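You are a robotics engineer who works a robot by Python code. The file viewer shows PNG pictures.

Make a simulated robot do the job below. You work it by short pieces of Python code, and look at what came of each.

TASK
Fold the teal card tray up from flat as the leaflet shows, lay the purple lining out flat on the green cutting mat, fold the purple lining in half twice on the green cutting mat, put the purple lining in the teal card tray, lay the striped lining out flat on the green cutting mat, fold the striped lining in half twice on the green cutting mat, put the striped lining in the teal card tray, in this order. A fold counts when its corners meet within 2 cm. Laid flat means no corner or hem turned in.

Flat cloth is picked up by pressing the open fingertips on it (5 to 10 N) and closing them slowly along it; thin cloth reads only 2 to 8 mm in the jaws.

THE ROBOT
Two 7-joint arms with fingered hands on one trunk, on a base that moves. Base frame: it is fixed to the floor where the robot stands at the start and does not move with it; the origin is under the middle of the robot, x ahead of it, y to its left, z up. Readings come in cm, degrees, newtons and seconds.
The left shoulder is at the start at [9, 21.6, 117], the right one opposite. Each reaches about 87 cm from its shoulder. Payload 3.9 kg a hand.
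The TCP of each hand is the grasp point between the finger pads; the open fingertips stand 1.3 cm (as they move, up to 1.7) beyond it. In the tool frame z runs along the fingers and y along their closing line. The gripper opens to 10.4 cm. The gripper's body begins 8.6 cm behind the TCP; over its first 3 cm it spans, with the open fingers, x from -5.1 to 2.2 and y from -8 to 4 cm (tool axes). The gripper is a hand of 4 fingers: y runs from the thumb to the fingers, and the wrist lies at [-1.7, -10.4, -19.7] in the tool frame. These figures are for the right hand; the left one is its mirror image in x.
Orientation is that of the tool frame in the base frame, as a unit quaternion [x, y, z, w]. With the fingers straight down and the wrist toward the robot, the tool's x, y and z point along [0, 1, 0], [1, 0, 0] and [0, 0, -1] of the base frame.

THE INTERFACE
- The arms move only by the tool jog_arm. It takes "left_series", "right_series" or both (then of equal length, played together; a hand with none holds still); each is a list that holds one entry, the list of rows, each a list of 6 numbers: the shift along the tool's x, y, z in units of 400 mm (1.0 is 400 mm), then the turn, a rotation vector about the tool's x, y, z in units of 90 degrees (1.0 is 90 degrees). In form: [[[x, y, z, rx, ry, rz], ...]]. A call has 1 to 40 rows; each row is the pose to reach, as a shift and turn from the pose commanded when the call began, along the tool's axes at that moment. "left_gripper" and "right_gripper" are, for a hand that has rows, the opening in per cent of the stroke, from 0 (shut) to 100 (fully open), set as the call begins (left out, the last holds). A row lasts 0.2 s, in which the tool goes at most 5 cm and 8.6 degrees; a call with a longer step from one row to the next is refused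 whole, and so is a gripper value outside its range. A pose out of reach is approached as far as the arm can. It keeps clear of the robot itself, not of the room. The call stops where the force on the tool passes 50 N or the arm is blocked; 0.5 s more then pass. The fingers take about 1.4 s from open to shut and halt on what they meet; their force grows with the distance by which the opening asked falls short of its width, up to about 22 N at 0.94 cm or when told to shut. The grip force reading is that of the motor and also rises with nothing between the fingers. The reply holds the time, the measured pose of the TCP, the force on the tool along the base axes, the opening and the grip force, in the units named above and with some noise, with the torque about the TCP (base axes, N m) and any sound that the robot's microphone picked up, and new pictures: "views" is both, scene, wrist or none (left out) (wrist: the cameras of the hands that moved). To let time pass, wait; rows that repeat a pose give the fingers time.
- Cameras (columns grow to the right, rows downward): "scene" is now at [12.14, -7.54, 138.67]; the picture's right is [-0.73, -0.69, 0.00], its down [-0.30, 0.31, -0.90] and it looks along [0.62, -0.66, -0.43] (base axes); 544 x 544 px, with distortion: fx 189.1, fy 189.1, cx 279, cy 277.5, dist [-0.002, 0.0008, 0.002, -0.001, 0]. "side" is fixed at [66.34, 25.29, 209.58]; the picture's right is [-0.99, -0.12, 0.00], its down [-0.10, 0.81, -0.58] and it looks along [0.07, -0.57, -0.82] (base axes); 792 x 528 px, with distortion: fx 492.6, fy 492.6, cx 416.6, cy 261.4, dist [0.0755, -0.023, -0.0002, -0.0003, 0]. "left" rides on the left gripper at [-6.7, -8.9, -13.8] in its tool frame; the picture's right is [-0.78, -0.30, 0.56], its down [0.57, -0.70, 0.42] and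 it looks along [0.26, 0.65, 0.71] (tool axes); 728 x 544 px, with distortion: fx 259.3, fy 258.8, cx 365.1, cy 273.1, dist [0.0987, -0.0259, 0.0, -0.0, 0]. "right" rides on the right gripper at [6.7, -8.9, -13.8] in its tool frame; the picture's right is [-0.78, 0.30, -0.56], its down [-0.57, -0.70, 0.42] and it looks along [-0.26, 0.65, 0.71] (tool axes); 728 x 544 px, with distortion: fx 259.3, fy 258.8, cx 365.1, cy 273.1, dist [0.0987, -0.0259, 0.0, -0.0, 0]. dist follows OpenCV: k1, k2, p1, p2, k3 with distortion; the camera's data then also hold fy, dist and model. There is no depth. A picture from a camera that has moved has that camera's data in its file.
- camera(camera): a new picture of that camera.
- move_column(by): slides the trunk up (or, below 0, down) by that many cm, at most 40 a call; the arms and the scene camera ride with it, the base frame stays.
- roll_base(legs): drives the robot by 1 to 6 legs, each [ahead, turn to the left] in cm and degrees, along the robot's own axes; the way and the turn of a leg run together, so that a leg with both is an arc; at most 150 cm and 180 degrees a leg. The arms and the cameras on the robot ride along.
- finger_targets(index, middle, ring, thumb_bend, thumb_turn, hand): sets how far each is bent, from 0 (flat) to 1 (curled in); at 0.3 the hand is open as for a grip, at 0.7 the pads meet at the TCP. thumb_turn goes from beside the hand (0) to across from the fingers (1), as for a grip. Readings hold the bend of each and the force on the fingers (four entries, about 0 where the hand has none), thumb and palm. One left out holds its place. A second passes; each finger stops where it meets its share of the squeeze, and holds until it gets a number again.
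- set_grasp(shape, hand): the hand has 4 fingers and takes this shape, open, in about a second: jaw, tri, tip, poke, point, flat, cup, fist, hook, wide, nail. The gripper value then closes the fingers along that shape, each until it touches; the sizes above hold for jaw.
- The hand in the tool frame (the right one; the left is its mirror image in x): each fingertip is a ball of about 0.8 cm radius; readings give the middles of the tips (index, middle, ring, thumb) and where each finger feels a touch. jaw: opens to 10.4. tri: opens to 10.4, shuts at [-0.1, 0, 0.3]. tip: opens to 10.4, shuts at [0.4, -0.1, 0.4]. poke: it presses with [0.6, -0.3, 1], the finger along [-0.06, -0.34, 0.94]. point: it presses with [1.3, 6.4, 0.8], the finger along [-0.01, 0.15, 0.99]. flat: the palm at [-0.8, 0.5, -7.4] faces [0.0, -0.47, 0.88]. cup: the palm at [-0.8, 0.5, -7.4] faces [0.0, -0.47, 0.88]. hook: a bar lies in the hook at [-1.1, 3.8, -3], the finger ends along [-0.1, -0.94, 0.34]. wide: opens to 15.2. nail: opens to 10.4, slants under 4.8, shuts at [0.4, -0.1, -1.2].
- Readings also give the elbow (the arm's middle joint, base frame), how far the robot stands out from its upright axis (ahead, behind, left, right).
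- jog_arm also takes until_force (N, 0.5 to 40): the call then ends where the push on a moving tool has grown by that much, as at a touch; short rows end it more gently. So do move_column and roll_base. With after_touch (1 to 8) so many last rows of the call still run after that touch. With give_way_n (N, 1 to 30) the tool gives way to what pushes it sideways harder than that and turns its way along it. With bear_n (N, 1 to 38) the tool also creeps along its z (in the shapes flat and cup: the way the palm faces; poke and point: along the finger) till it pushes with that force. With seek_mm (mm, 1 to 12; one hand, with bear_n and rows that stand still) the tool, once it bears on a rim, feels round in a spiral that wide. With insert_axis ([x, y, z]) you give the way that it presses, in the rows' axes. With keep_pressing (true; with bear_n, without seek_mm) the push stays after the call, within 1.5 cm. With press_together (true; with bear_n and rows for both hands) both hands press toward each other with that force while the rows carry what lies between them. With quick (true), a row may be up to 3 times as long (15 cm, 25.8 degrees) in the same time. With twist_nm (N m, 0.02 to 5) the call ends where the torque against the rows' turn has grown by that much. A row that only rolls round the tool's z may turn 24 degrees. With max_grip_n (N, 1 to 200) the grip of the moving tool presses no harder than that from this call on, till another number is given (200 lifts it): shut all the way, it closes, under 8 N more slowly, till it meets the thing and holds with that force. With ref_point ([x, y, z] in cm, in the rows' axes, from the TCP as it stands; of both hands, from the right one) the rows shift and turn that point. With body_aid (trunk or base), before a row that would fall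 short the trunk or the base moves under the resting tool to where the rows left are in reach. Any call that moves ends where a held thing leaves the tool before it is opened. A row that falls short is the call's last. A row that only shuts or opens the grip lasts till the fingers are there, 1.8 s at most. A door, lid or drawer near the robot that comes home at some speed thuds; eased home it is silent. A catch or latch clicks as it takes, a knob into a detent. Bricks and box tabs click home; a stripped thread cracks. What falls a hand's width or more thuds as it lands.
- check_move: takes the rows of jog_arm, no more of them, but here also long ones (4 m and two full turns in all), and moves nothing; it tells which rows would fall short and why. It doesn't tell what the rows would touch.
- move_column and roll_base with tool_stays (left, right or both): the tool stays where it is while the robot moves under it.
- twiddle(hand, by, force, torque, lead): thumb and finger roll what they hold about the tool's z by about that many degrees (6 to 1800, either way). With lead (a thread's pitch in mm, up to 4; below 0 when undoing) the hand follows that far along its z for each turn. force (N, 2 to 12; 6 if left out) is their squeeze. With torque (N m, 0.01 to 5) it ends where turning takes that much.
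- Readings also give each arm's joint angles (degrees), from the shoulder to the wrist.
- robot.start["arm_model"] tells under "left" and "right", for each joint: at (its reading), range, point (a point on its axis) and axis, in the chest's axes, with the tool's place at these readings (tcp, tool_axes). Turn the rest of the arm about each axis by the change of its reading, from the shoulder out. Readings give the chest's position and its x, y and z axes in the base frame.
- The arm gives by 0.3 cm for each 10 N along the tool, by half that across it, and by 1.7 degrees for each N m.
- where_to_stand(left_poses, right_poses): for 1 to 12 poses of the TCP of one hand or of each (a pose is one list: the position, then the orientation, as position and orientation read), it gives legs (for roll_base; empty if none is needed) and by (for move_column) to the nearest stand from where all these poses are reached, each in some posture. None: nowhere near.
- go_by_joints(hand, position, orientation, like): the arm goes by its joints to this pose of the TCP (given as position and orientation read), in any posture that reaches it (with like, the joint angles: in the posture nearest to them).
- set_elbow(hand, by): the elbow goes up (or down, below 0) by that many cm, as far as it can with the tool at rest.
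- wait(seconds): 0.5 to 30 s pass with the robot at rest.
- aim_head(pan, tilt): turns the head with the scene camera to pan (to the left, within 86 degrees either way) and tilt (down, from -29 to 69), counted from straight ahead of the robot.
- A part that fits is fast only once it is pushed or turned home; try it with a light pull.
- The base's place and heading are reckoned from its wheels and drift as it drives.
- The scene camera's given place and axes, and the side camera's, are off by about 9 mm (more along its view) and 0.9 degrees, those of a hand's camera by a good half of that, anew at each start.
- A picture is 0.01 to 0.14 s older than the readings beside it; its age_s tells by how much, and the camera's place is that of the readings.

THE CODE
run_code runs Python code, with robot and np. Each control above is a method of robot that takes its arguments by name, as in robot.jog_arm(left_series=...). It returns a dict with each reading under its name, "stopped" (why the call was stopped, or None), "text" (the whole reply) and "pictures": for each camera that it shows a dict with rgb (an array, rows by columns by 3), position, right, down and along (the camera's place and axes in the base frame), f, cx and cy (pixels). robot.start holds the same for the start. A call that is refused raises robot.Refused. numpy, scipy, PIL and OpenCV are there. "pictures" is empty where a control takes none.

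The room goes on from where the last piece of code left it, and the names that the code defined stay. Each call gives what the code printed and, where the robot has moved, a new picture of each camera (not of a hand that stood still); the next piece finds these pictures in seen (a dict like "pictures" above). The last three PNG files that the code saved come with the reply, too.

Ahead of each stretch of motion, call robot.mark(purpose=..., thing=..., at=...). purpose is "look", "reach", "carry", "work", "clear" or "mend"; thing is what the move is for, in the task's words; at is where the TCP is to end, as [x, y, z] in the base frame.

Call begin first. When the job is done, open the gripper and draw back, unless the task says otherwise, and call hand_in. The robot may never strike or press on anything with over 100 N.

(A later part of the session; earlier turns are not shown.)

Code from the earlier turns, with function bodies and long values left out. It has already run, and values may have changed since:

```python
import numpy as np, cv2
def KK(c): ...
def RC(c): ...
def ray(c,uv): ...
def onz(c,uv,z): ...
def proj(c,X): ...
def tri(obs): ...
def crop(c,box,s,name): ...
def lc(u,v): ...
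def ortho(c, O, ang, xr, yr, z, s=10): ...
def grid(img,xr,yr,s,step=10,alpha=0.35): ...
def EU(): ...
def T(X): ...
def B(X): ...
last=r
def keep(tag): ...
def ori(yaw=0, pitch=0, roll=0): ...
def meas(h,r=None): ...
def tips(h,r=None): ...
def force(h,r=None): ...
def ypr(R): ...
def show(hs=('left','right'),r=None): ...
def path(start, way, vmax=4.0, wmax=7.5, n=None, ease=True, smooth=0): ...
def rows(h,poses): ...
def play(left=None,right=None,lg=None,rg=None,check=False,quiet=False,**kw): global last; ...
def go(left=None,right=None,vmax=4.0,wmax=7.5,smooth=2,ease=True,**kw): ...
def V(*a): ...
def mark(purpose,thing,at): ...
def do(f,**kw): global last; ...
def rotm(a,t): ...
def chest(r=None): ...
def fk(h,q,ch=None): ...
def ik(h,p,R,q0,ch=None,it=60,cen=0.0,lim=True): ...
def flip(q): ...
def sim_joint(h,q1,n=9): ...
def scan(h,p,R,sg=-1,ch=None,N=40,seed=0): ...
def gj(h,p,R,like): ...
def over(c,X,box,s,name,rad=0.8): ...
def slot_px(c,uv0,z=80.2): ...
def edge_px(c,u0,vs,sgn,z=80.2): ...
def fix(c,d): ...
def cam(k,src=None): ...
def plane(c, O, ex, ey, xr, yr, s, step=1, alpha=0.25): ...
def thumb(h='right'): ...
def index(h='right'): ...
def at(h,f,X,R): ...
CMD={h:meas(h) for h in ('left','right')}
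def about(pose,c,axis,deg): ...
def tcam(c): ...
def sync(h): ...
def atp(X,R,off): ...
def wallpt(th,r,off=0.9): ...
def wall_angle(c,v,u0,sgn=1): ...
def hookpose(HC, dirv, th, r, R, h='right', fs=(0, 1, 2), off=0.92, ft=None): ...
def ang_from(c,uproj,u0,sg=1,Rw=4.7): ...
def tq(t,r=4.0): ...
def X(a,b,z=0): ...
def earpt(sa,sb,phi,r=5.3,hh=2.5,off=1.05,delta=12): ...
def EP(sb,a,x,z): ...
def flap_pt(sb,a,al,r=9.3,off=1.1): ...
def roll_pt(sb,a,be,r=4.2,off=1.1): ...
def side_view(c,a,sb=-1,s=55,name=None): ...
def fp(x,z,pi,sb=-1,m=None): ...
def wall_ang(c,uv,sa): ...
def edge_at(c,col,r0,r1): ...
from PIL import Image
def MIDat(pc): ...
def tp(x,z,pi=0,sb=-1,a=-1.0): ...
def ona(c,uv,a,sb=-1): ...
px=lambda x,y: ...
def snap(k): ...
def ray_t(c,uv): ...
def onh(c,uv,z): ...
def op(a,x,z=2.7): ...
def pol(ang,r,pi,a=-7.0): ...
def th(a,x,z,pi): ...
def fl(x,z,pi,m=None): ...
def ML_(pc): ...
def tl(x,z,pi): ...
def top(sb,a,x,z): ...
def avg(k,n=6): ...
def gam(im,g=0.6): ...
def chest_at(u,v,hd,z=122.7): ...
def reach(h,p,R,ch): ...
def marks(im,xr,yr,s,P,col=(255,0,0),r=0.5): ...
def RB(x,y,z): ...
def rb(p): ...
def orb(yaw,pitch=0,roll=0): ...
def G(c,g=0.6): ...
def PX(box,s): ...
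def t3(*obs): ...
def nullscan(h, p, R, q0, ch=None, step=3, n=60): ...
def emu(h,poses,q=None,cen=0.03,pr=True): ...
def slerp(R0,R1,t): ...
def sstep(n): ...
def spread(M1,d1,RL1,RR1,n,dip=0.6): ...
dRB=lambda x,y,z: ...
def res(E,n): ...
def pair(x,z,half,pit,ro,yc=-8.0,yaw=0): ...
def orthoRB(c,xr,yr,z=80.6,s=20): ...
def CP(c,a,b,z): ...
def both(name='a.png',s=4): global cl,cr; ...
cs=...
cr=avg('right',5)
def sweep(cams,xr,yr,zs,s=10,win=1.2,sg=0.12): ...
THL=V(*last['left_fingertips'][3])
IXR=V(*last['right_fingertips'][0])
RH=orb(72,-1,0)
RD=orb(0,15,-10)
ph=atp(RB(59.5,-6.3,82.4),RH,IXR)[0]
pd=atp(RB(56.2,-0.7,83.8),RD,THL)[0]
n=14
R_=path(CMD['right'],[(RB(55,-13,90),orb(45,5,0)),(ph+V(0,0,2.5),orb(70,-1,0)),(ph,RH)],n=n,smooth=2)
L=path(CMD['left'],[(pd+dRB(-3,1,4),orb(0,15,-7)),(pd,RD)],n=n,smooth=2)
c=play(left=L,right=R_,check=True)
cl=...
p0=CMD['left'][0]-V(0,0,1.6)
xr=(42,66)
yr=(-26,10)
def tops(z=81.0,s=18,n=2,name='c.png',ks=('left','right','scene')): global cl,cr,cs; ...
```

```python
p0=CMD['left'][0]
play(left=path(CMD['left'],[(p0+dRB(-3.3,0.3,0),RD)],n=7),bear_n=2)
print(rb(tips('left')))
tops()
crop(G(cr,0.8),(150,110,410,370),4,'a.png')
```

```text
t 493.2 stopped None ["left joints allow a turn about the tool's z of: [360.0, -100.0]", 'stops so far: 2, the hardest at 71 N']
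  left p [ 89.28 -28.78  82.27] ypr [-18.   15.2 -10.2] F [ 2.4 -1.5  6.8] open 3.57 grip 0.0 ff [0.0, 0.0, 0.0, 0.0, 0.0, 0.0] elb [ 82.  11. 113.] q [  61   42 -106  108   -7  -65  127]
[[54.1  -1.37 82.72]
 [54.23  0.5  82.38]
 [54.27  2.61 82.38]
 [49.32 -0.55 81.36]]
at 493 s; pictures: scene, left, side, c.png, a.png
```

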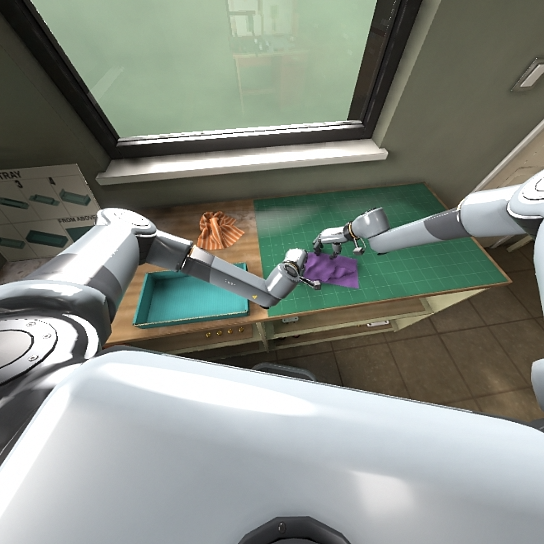

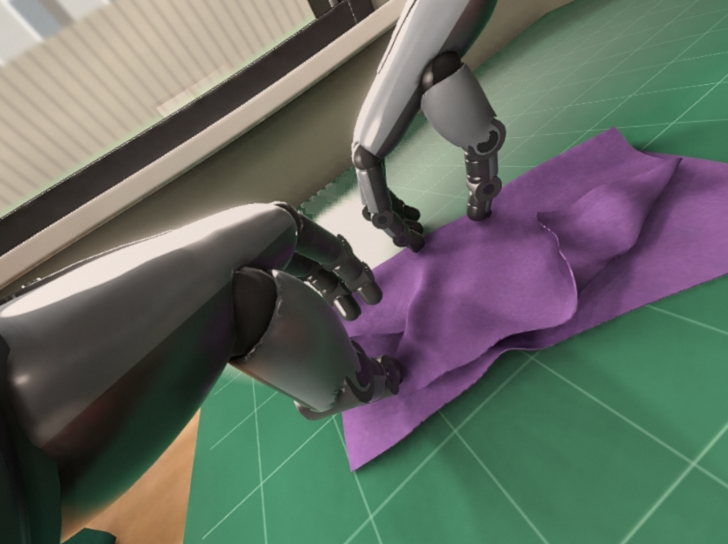

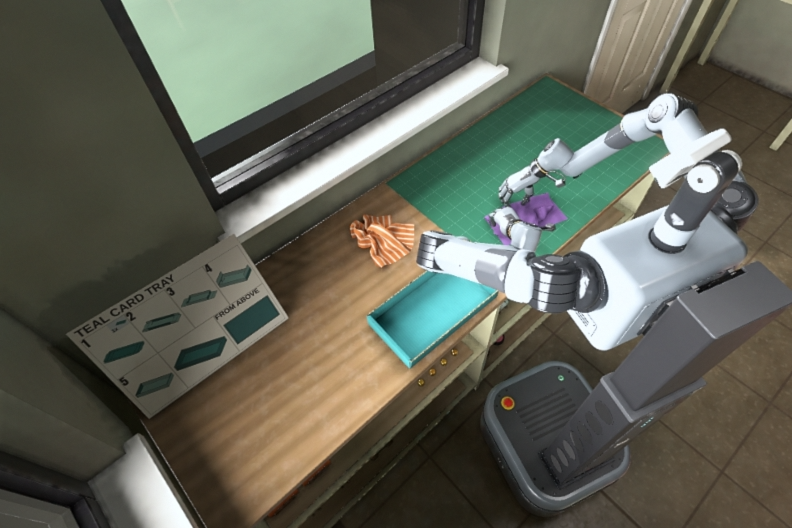

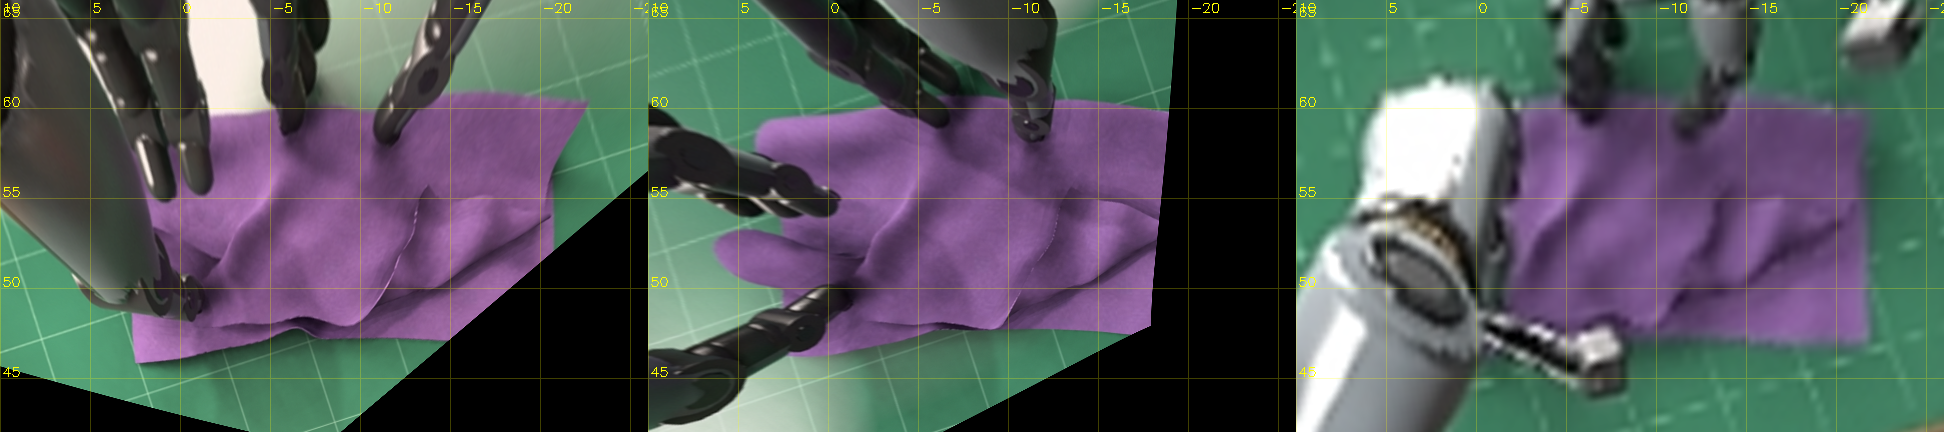

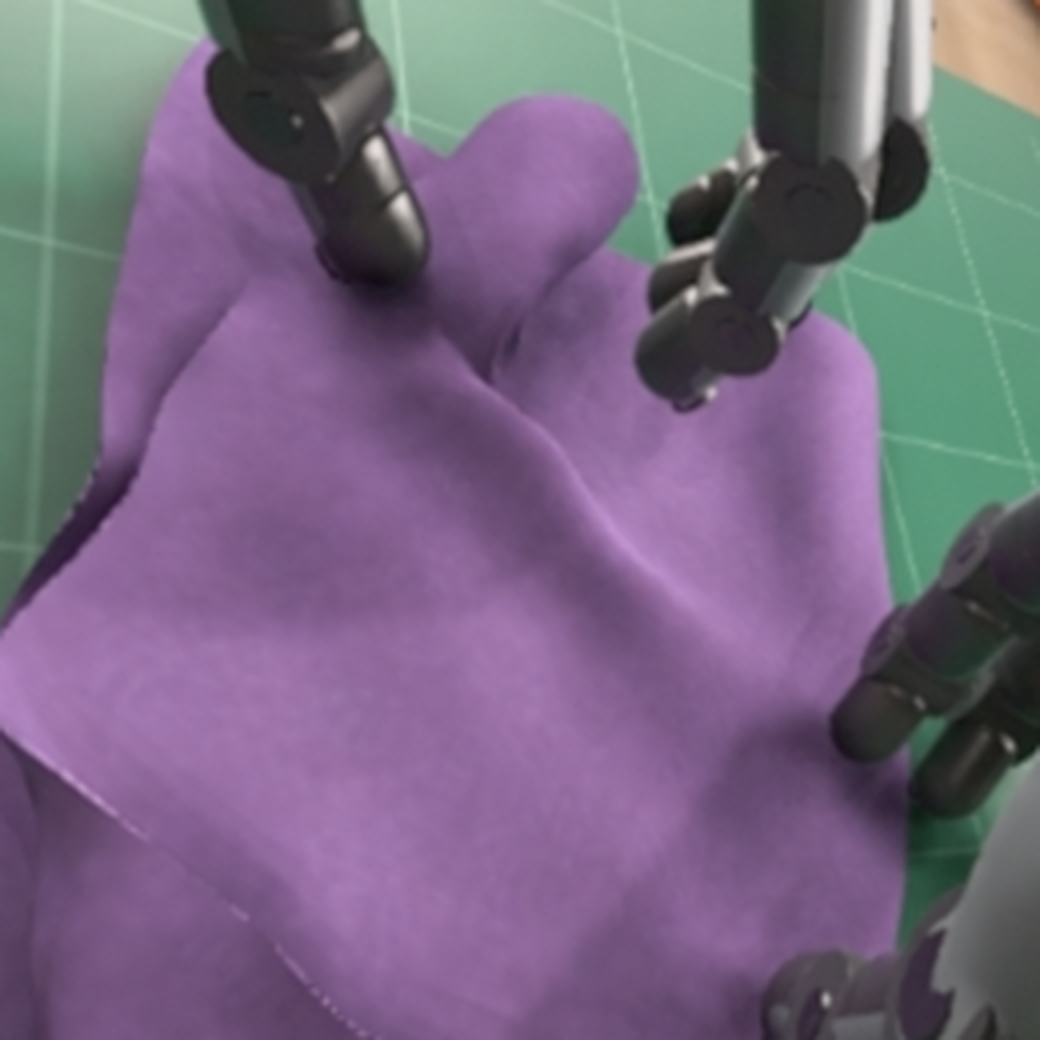

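```python
p0=meas('left')[0]
go(left=[(p0+V(0,0,1.5),RD),(p0+dRB(0.5,2.5,5.0),orb(0,13,-6))],vmax=1.3)
tops(n=3)
crop(G(cr,0.8),(170,100,410,340),4.5,'a.png')
crop(G(cl,0.8),(330,240,590,480),4.5,'b.png')
```

```text
t 495.3 stopped None ["left joints allow a turn about the tool's z of: [360.0, -80.0]", 'stops so far: 2, the hardest at 71 N']
  left p [ 90.58 -26.43  87.2 ] ypr [-18.2  13.   -5.9] F [ 0.1  0.6 -0.6] open 3.74 grip 0.0 ff [0.0, 0.1, 0.0, 0.0, 0.0, 0.0] elb [ 83.  13. 118.] q [  67   49 -104  118    4  -69  119]
at 495 s; pictures: scene, left, side, c.png, a.png, b.png
```

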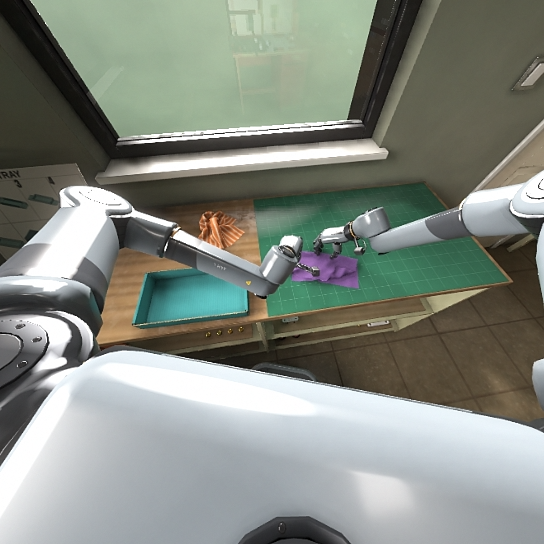

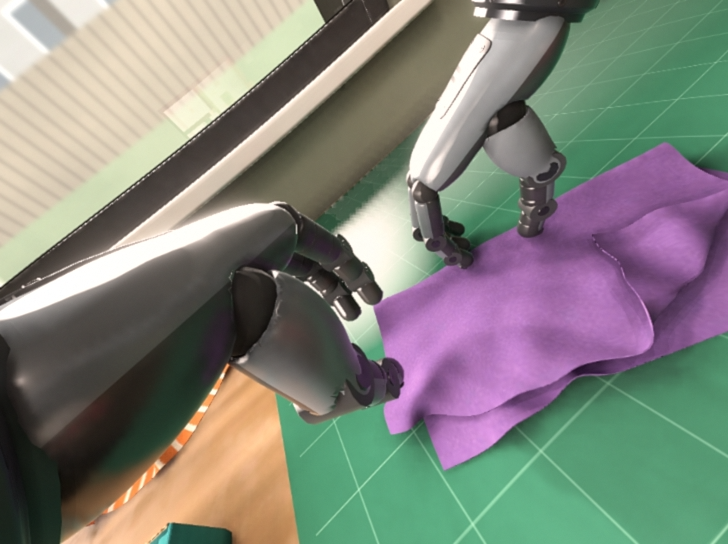

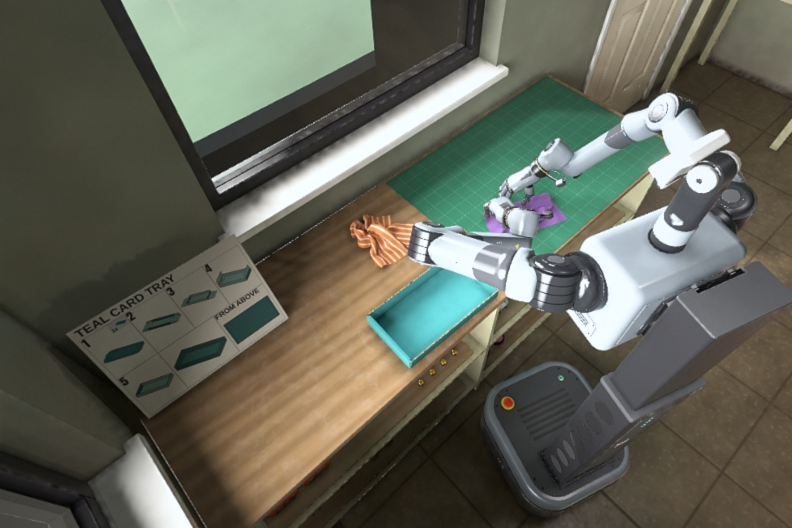

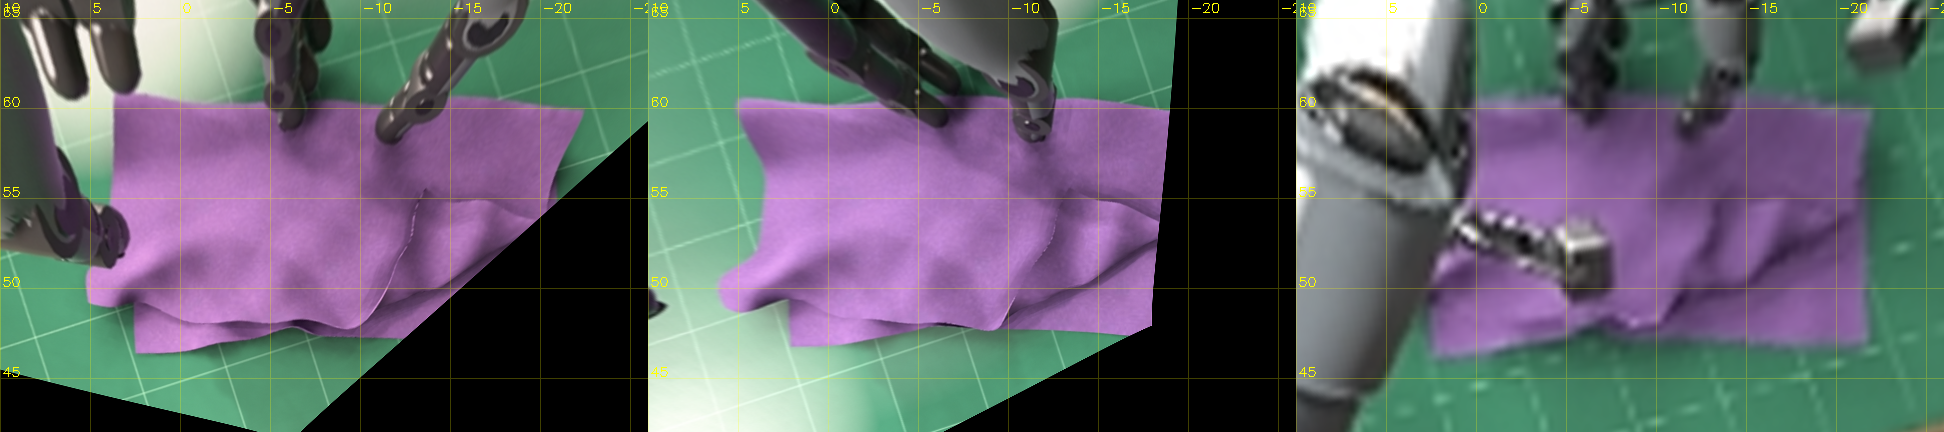

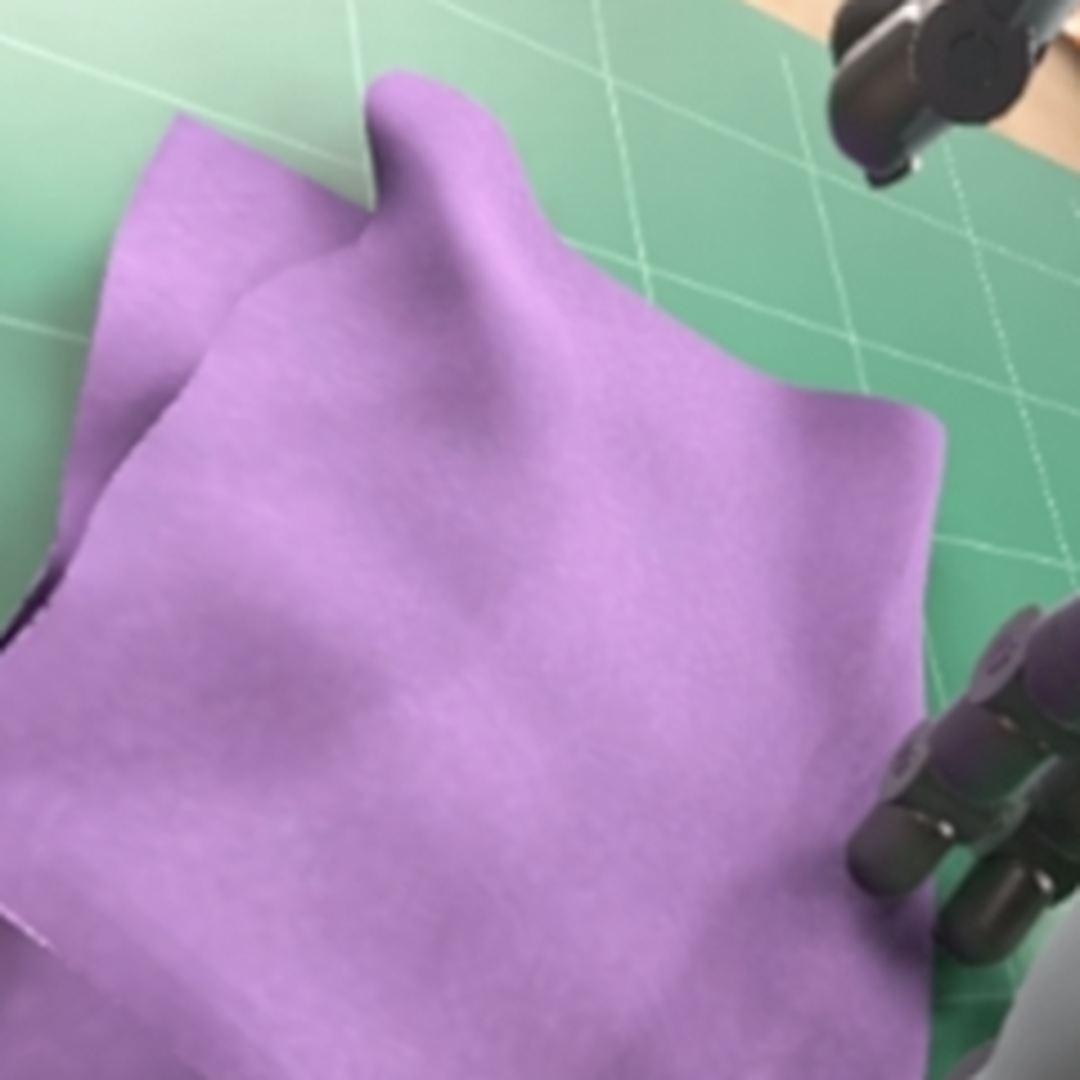

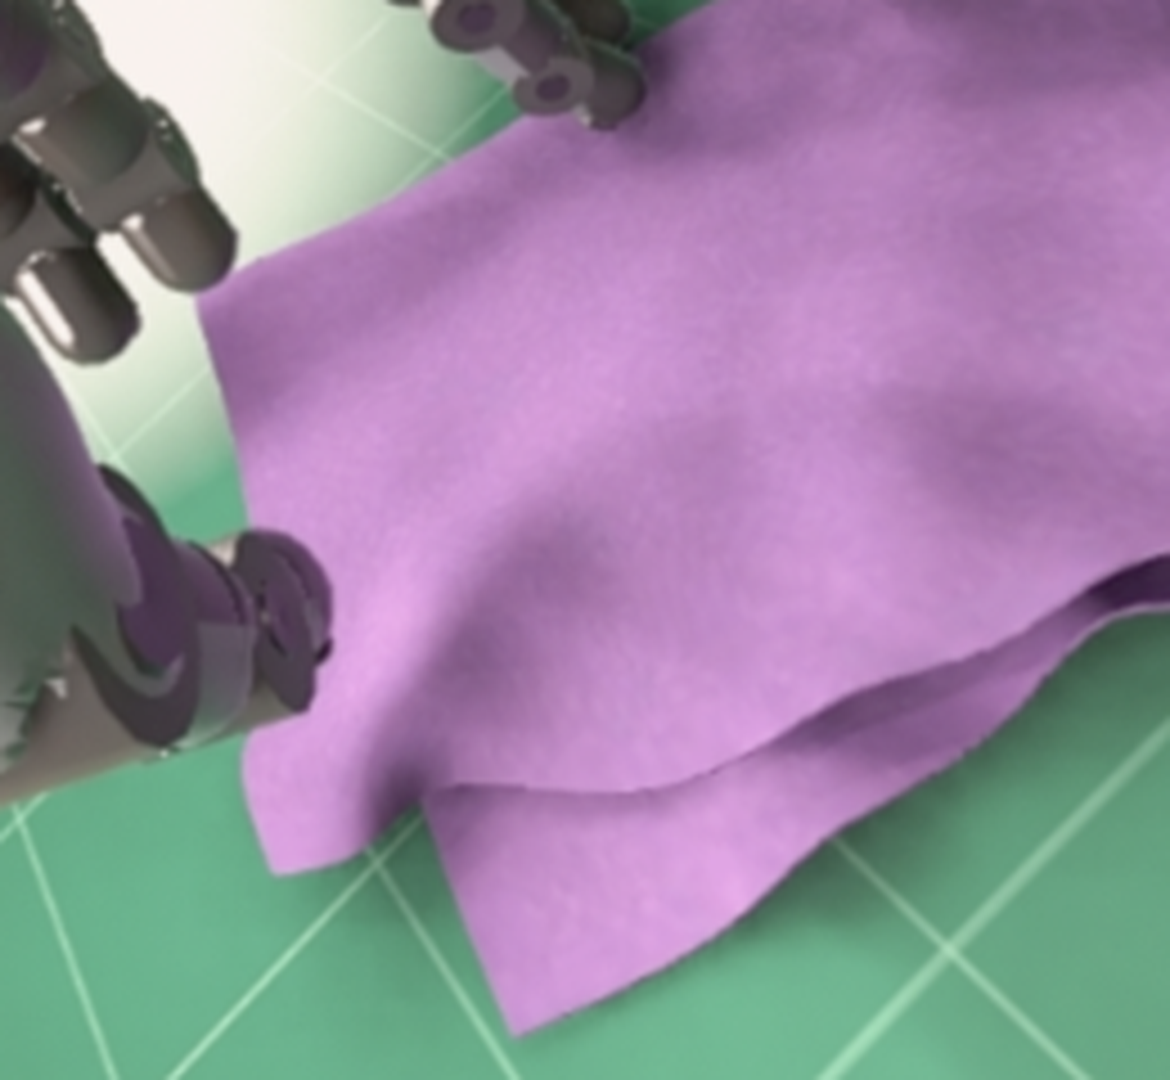

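```python
crop(G(cl,0.8),(540,130,728,380),5,'a.png');crop(G(cr,0.8),(130,300,400,544),4.5,'b.png')
```

```text
at 495 s; pictures: a.png, b.png
```

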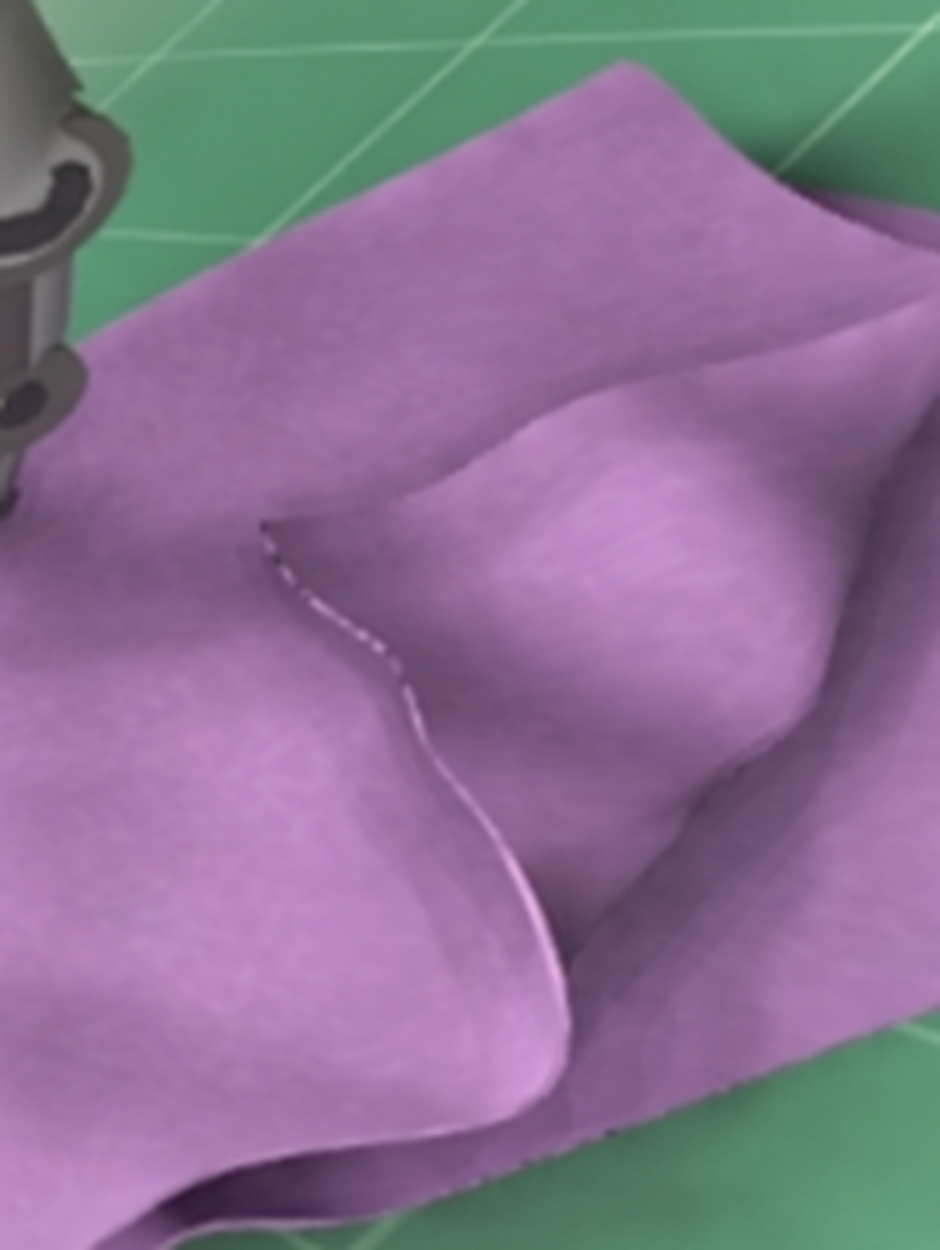

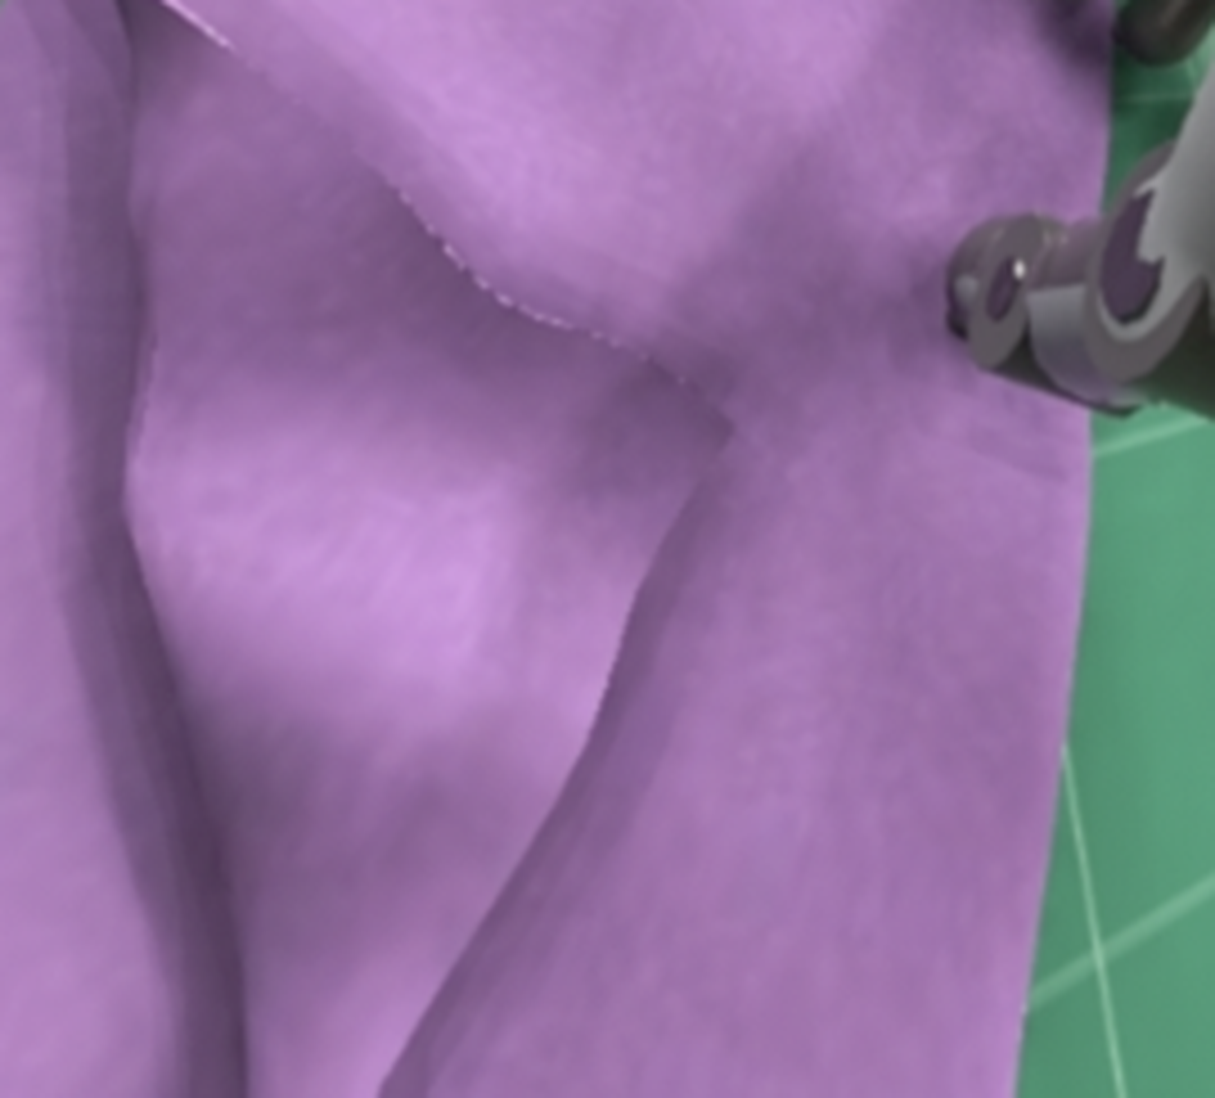

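```python
pa=PX((540,130,728,380),5);pb=PX((130,300,400,544),4.5)
q,e=t3((cl,pa(262,523)),(cr,pb(735,428)));print('tip',rb(q),e)
def match(c1,P1,c2,P2,n=8):
    A_=res(np.array(P1),n);B_=res(np.array(P2),150)
    for a in A_:
        o=[t3((c1,a),(c2,b)) for b in B_];e=np.array([x[1][0] for x in o]);i=e.argmin();print(rb(o[i][0]).round(2),e[i])
print('side');match(cl,[pa(*p) for p in [(262,523),(420,490),(590,395),(760,355),(930,300)]],cr,[pb(*p) for p in [(735,428),(640,590),(585,745),(490,910),(380,1090)]])
print('hem');match(cl,[pa(*p) for p in [(262,523),(310,600),(390,655),(430,750),(520,880)]],cr,[pb(*p) for p in [(735,428),(630,350),(490,290),(400,190),(170,5)]])
```

```text
tip [ 55.45 -13.46  81.21] [0.08, 0.08]
side
[ 55.5  -13.58  81.05] 0.01
[ 55.13 -14.55  80.9 ] 0.0
[ 54.88 -15.49  80.9 ] 0.0
[ 54.6  -16.26  81.32] 0.0
[ 54.22 -16.91  81.62] 0.0
[ 53.89 -17.64  81.57] 0.01
[ 53.53 -18.21  81.74] 0.04
[ 53.14 -18.23  82.33] 0.34
hem
[ 55.13 -13.31  81.5 ] 0.0
[ 54.05 -12.82  81.56] 0.0
[ 53.21 -12.61  81.52] 0.01
[ 52.19 -12.28  81.89] 0.0
[ 51.24 -11.68  82.13] 0.0
[ 50.46 -11.27  82.22] 0.0
[ 49.71 -10.9   82.38] 0.0
[ 49.06 -10.58  82.48] 0.02
at 495 s; pictures: none, as the robot has not moved
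```

```python
def jaw(h,g):
    # fingertips in the tool frame at opening g (%)
    y=0.8+5.2*g/100;s=1 if h=='right' else -1;f=g/100
    return np.array([[s*(0.75+0.47*f),y,0.4],[s*-1.1,y,0.41],[s*(-3.03-0.43*f),y,0.04],[0,-y-0.1,0.36-0.25*f*f]])
RK=orb(66,-14,6);MF=jaw('right',65)[1]
K=[atp(RB(*p),RK,MF) for p in [(52.8,-9.7,83.8),(52.8,-9.7,81.4),(51.6,-12.4,81.4),(50.2,-14.8,82.2),(48.3,-17.3,82.5),(46.5,-20,82.0)]]
RHL=orb(-45,-3,0)
HL=atp(RB(59.0,-3.6,82.2),RHL,jaw('left',35)[0])
pr=meas('right')[0]
n=12
R_=path(CMD['right'],[(pr+V(0,0,3.0),orb(71,-3,0)),K[0]],n=n,smooth=2)
L=path(CMD['left'],[(RB(54,3,87.5),orb(-20,5,-3)),(HL[0]+dRB(0,1.5,2.5),orb(-42,-2,0)),HL],n=n,smooth=2)
q=emu('right',R_);emu('right',path(K[0],K[1:],1),q);emu('left',L)
c=play(left=L,right=R_+path(K[0],K[1:],1.5),check=True)
print(rb(K[0][0]),rb(HL[0]))
for i in range(n): print(rb(L[i][0]).round(1),rb(R_[i][0]).round(1))
```

```text
right end [ 103.   50. -143.   96.   -9.   20.  107.] maxstep 4 err 0.0 elb [ 62. -55. 133.]
right end [  77.   78. -116.  100.  -55.   31.  124.] maxstep 3 err 0.0 elb [ 49. -64. 127.]
left end [  74.   41. -102.   94.   48.  -30.   51.] maxstep 8 err 0.0 elb [ 84.   8. 119.]
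every row is in reach
left fingertips at the last pose, as now bent (base frame): [[51.3, -87.3, 82.0], [53.2, -87.8, 82.0], [55.3, -88.3, 82.3], [53.4, -82.4, 82.5]]
right fingertips at the last pose, as now bent (base frame): [[28.6, -83.6, 82.4], [28.9, -85.5, 82.2], [29.2, -87.6, 82.3], [23.7, -85.2, 83.7]]
[ 50.24 -12.86  85.32] [57.81 -1.12 82.74]
[52.3  2.1 87.3] [59.8 -8.9 82.3]
[52.6  2.3 87.3] [59.7 -9.  83.2]
[53.   2.5 87.4] [59.4 -9.1 84. ]
[53.5  2.7 87.4] [58.6 -9.4 84.6]
[54.   2.7 87.3] [57.6 -9.9 84.8]
[54.7  2.5 87.1] [ 56.4 -10.3  84.9]
[55.4  2.  86.7] [ 55.2 -10.8  85. ]
[56.2  1.5 86.2] [ 54.  -11.3  85.1]
[57.   0.9 85.6] [ 52.8 -11.8  85.1]
[57.5  0.2 84.8] [ 51.7 -12.3  85.2]
[57.8 -0.5 83.8] [ 50.9 -12.6  85.3]
[57.8 -1.1 82.7] [ 50.2 -12.9  85.3]
at 495 s; pictures: scene, side
```

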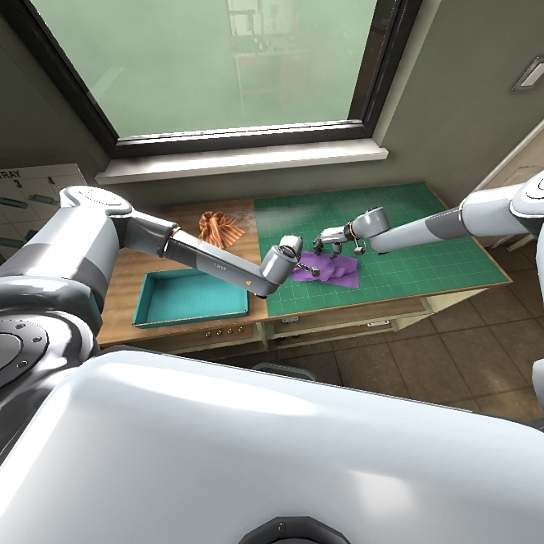

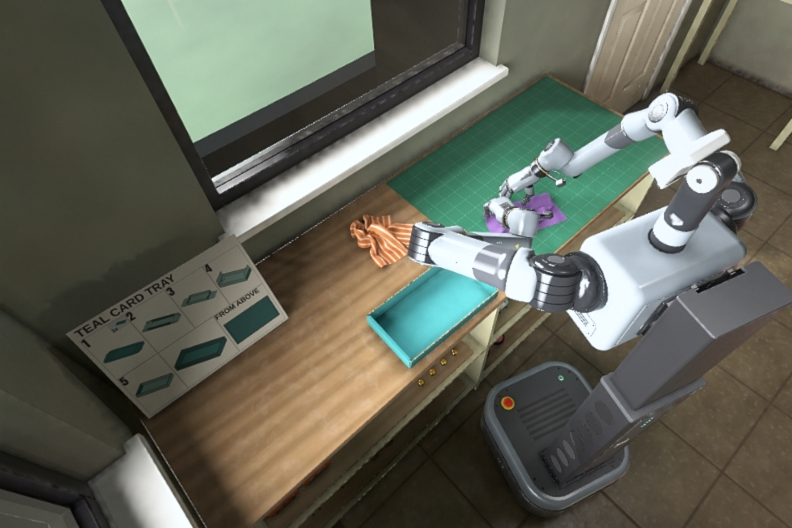

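```python
HL=atp(RB(59.0,-2.1,82.2),RHL,jaw('left',35)[0])
mark('mend','purple lining',K[1][0])
CMD['right']=(meas('right')[0],CMD['right'][1])
play(right=[(pr+V(0,0,0.6),RH),(pr+V(0,0,1.6),RH)],quiet=True)
n=12
R_=path(CMD['right'],[(pr+V(0,0,3.0)+dRB(-1,-0.5,0),orb(71,-3,0)),K[0],(K[1][0]+V(0,0,1.2),RK)],n=n,smooth=2)
L=path(CMD['left'],[(RB(54,3.5,87.5),orb(-20,5,-3)),(HL[0]+dRB(0,1.0,2.5),orb(-42,-2,0)),HL],n=n,smooth=2)
play(left=L,right=R_,rg=65)
play(left=[CMD['left']]*4,bear_n=4,keep_pressing=True)
print(rb(tips('left')),rb(tips('right')))
cr=snap('right');crop(G(cr,0.8),(240,160,500,420),4,'a.png')
```

```text
t 499.0 stopped None ["left joints allow a turn about the tool's z of: [80.0, -110.0]", "right joints allow a turn about the tool's z of: [10.0, -170.0]", 'stops so far: 2, the hardest at 71 N']
  left p [ 95.66 -29.88  82.7 ] ypr [-63.3  -3.2  -0.1] F [ 0.5 -0.4 -1.2] open 3.74 grip 0.0 ff [0.0, 0.1, 0.1, 0.0, 0.0, 0.0] elb [ 85.   6. 125.] q [  87   40 -120   94   41  -17   70]
  right p [ 84.18 -40.06  83.86] ypr [ 47.9 -13.9   6. ] F [-0.4 -1.2 -0.6] open 6.56 grip 0.0 ff [0.0, 0.0, 0.0, 0.0, 0.1, 0.0] elb [ 63. -54. 133.] q [ 103   47 -147   97    4   17   95]
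t 500.2 stopped None ["left joints allow a turn about the tool's z of: [80.0, -110.0]", 'stops so far: 2, the hardest at 71 N']
  left p [ 95.51 -29.67  82.01] ypr [-63.3  -3.2  -0.3] F [-1.3 -0.2  0.7] open 3.74 grip 0.0 ff [0.1, 0.0, 0.1, 0.1, 0.1, 0.0] elb [ 85.   6. 124.] q [  86   40 -120   94   40  -17   70]
[[58.97 -1.77 81.49]
 [60.34 -0.46 81.45]
 [61.87  0.96 81.8 ]
 [55.86  2.56 81.92]] [[ 50.75  -8.71  82.66]
 [ 52.8   -9.7   82.4 ]
 [ 54.87 -10.65  82.52]
 [ 48.63 -16.64  84.58]]
at 500 s; pictures: scene, right, left, side, a.png
```

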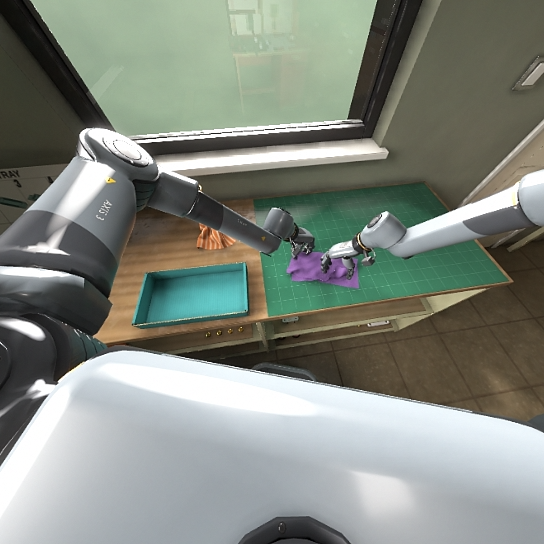

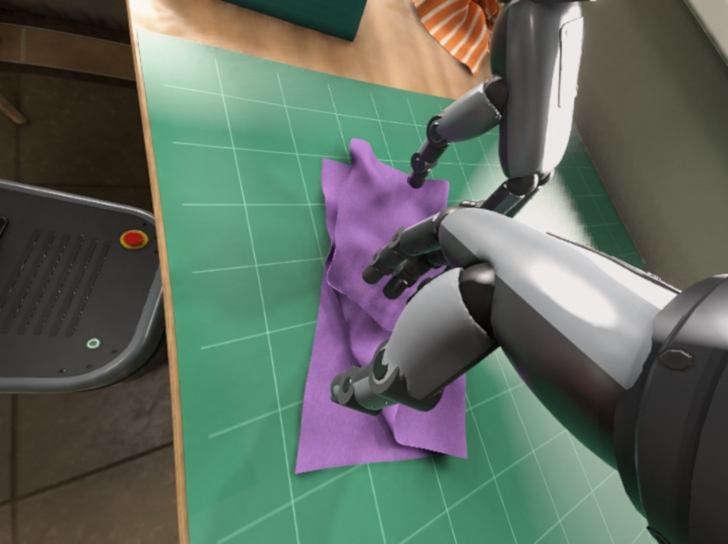

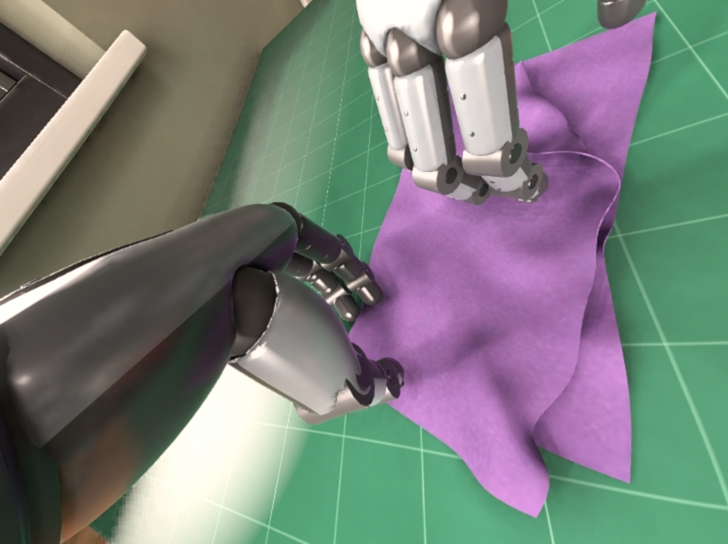

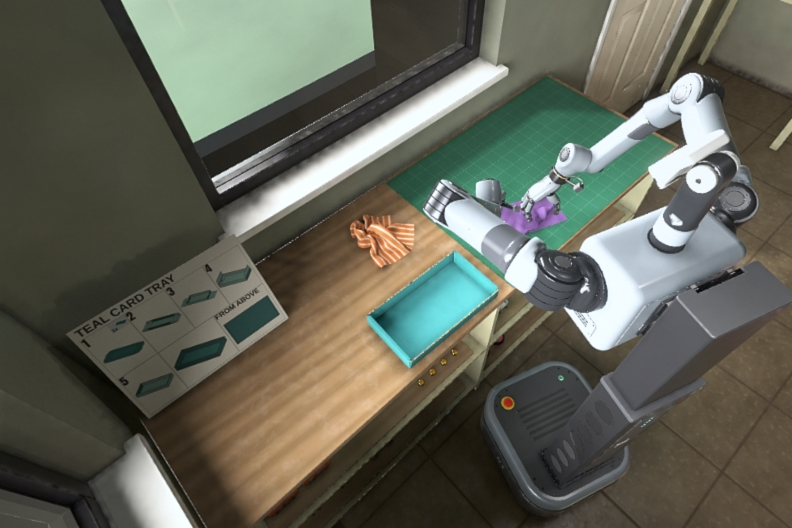

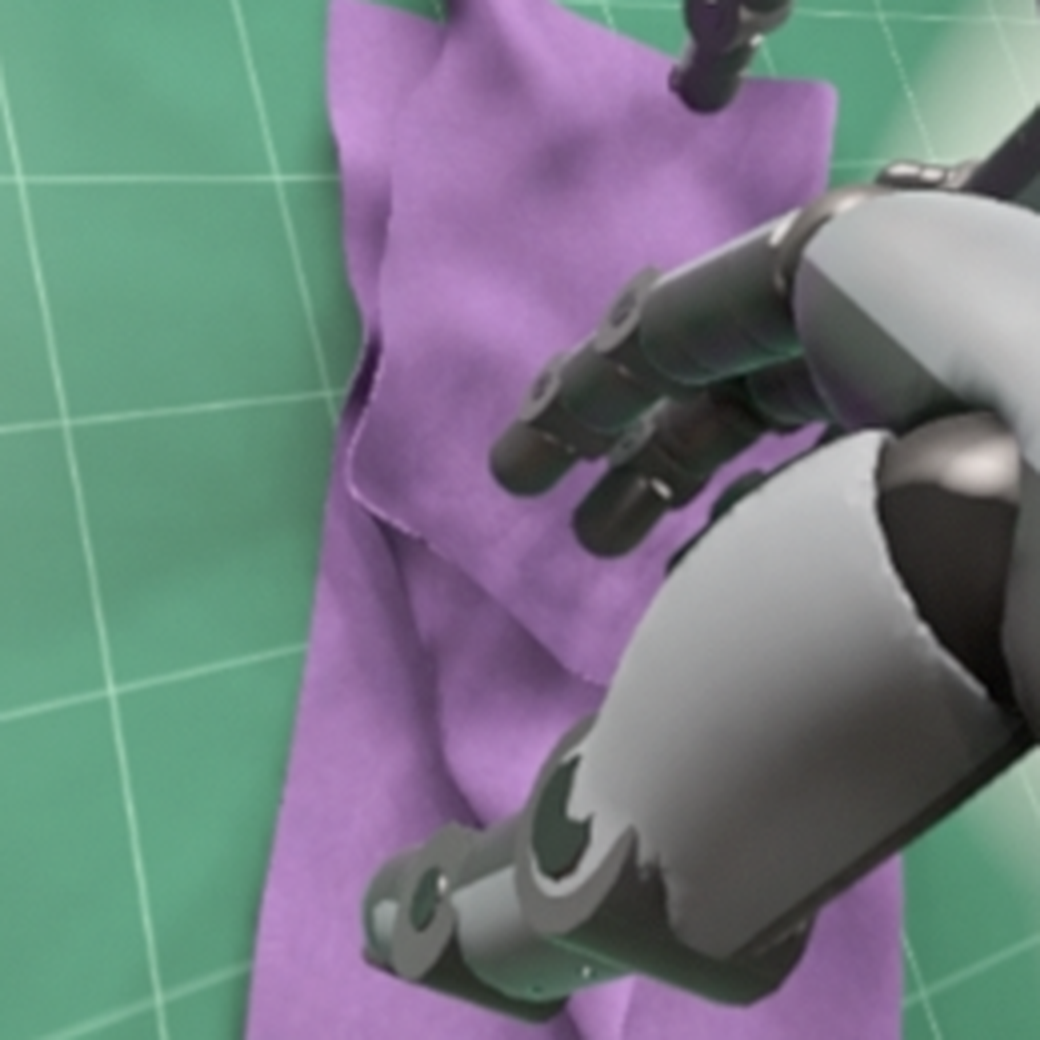

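```python
go(right=K[1:4],vmax=0.6,smooth=1,until_force=5)
print(rb(tips('right')),force('left'))
cl=snap('left');crop(G(cl,0.8),(400,0,700,300),3.5,'a.png')
cr=snap('right');crop(G(cr,0.8),(240,200,500,460),4,'b.png')
```

```text
t 503.8 stopped None ["right joints allow a turn about the tool's z of: [10.0, -310.0]", 'stops so far: 2, the hardest at 71 N']
  right p [ 80.01 -44.1   83.54] ypr [ 47.9 -13.9   6. ] F [ 0.9 -0.1  0.1] open 6.6 grip 0.0 ff [0.0, 0.0, 0.0, 0.0, 0.0, 0.1] elb [ 59. -58. 133.] q [ 101   56 -147  101   -5   17   95]
[[ 48.04 -13.83  82.32]
 [ 50.18 -14.74  82.04]
 [ 52.16 -15.77  82.18]
 [ 45.92 -21.76  84.24]] [0.48 0.67 3.6 ]
at 504 s; pictures: scene, right, side, a.png, b.png
```

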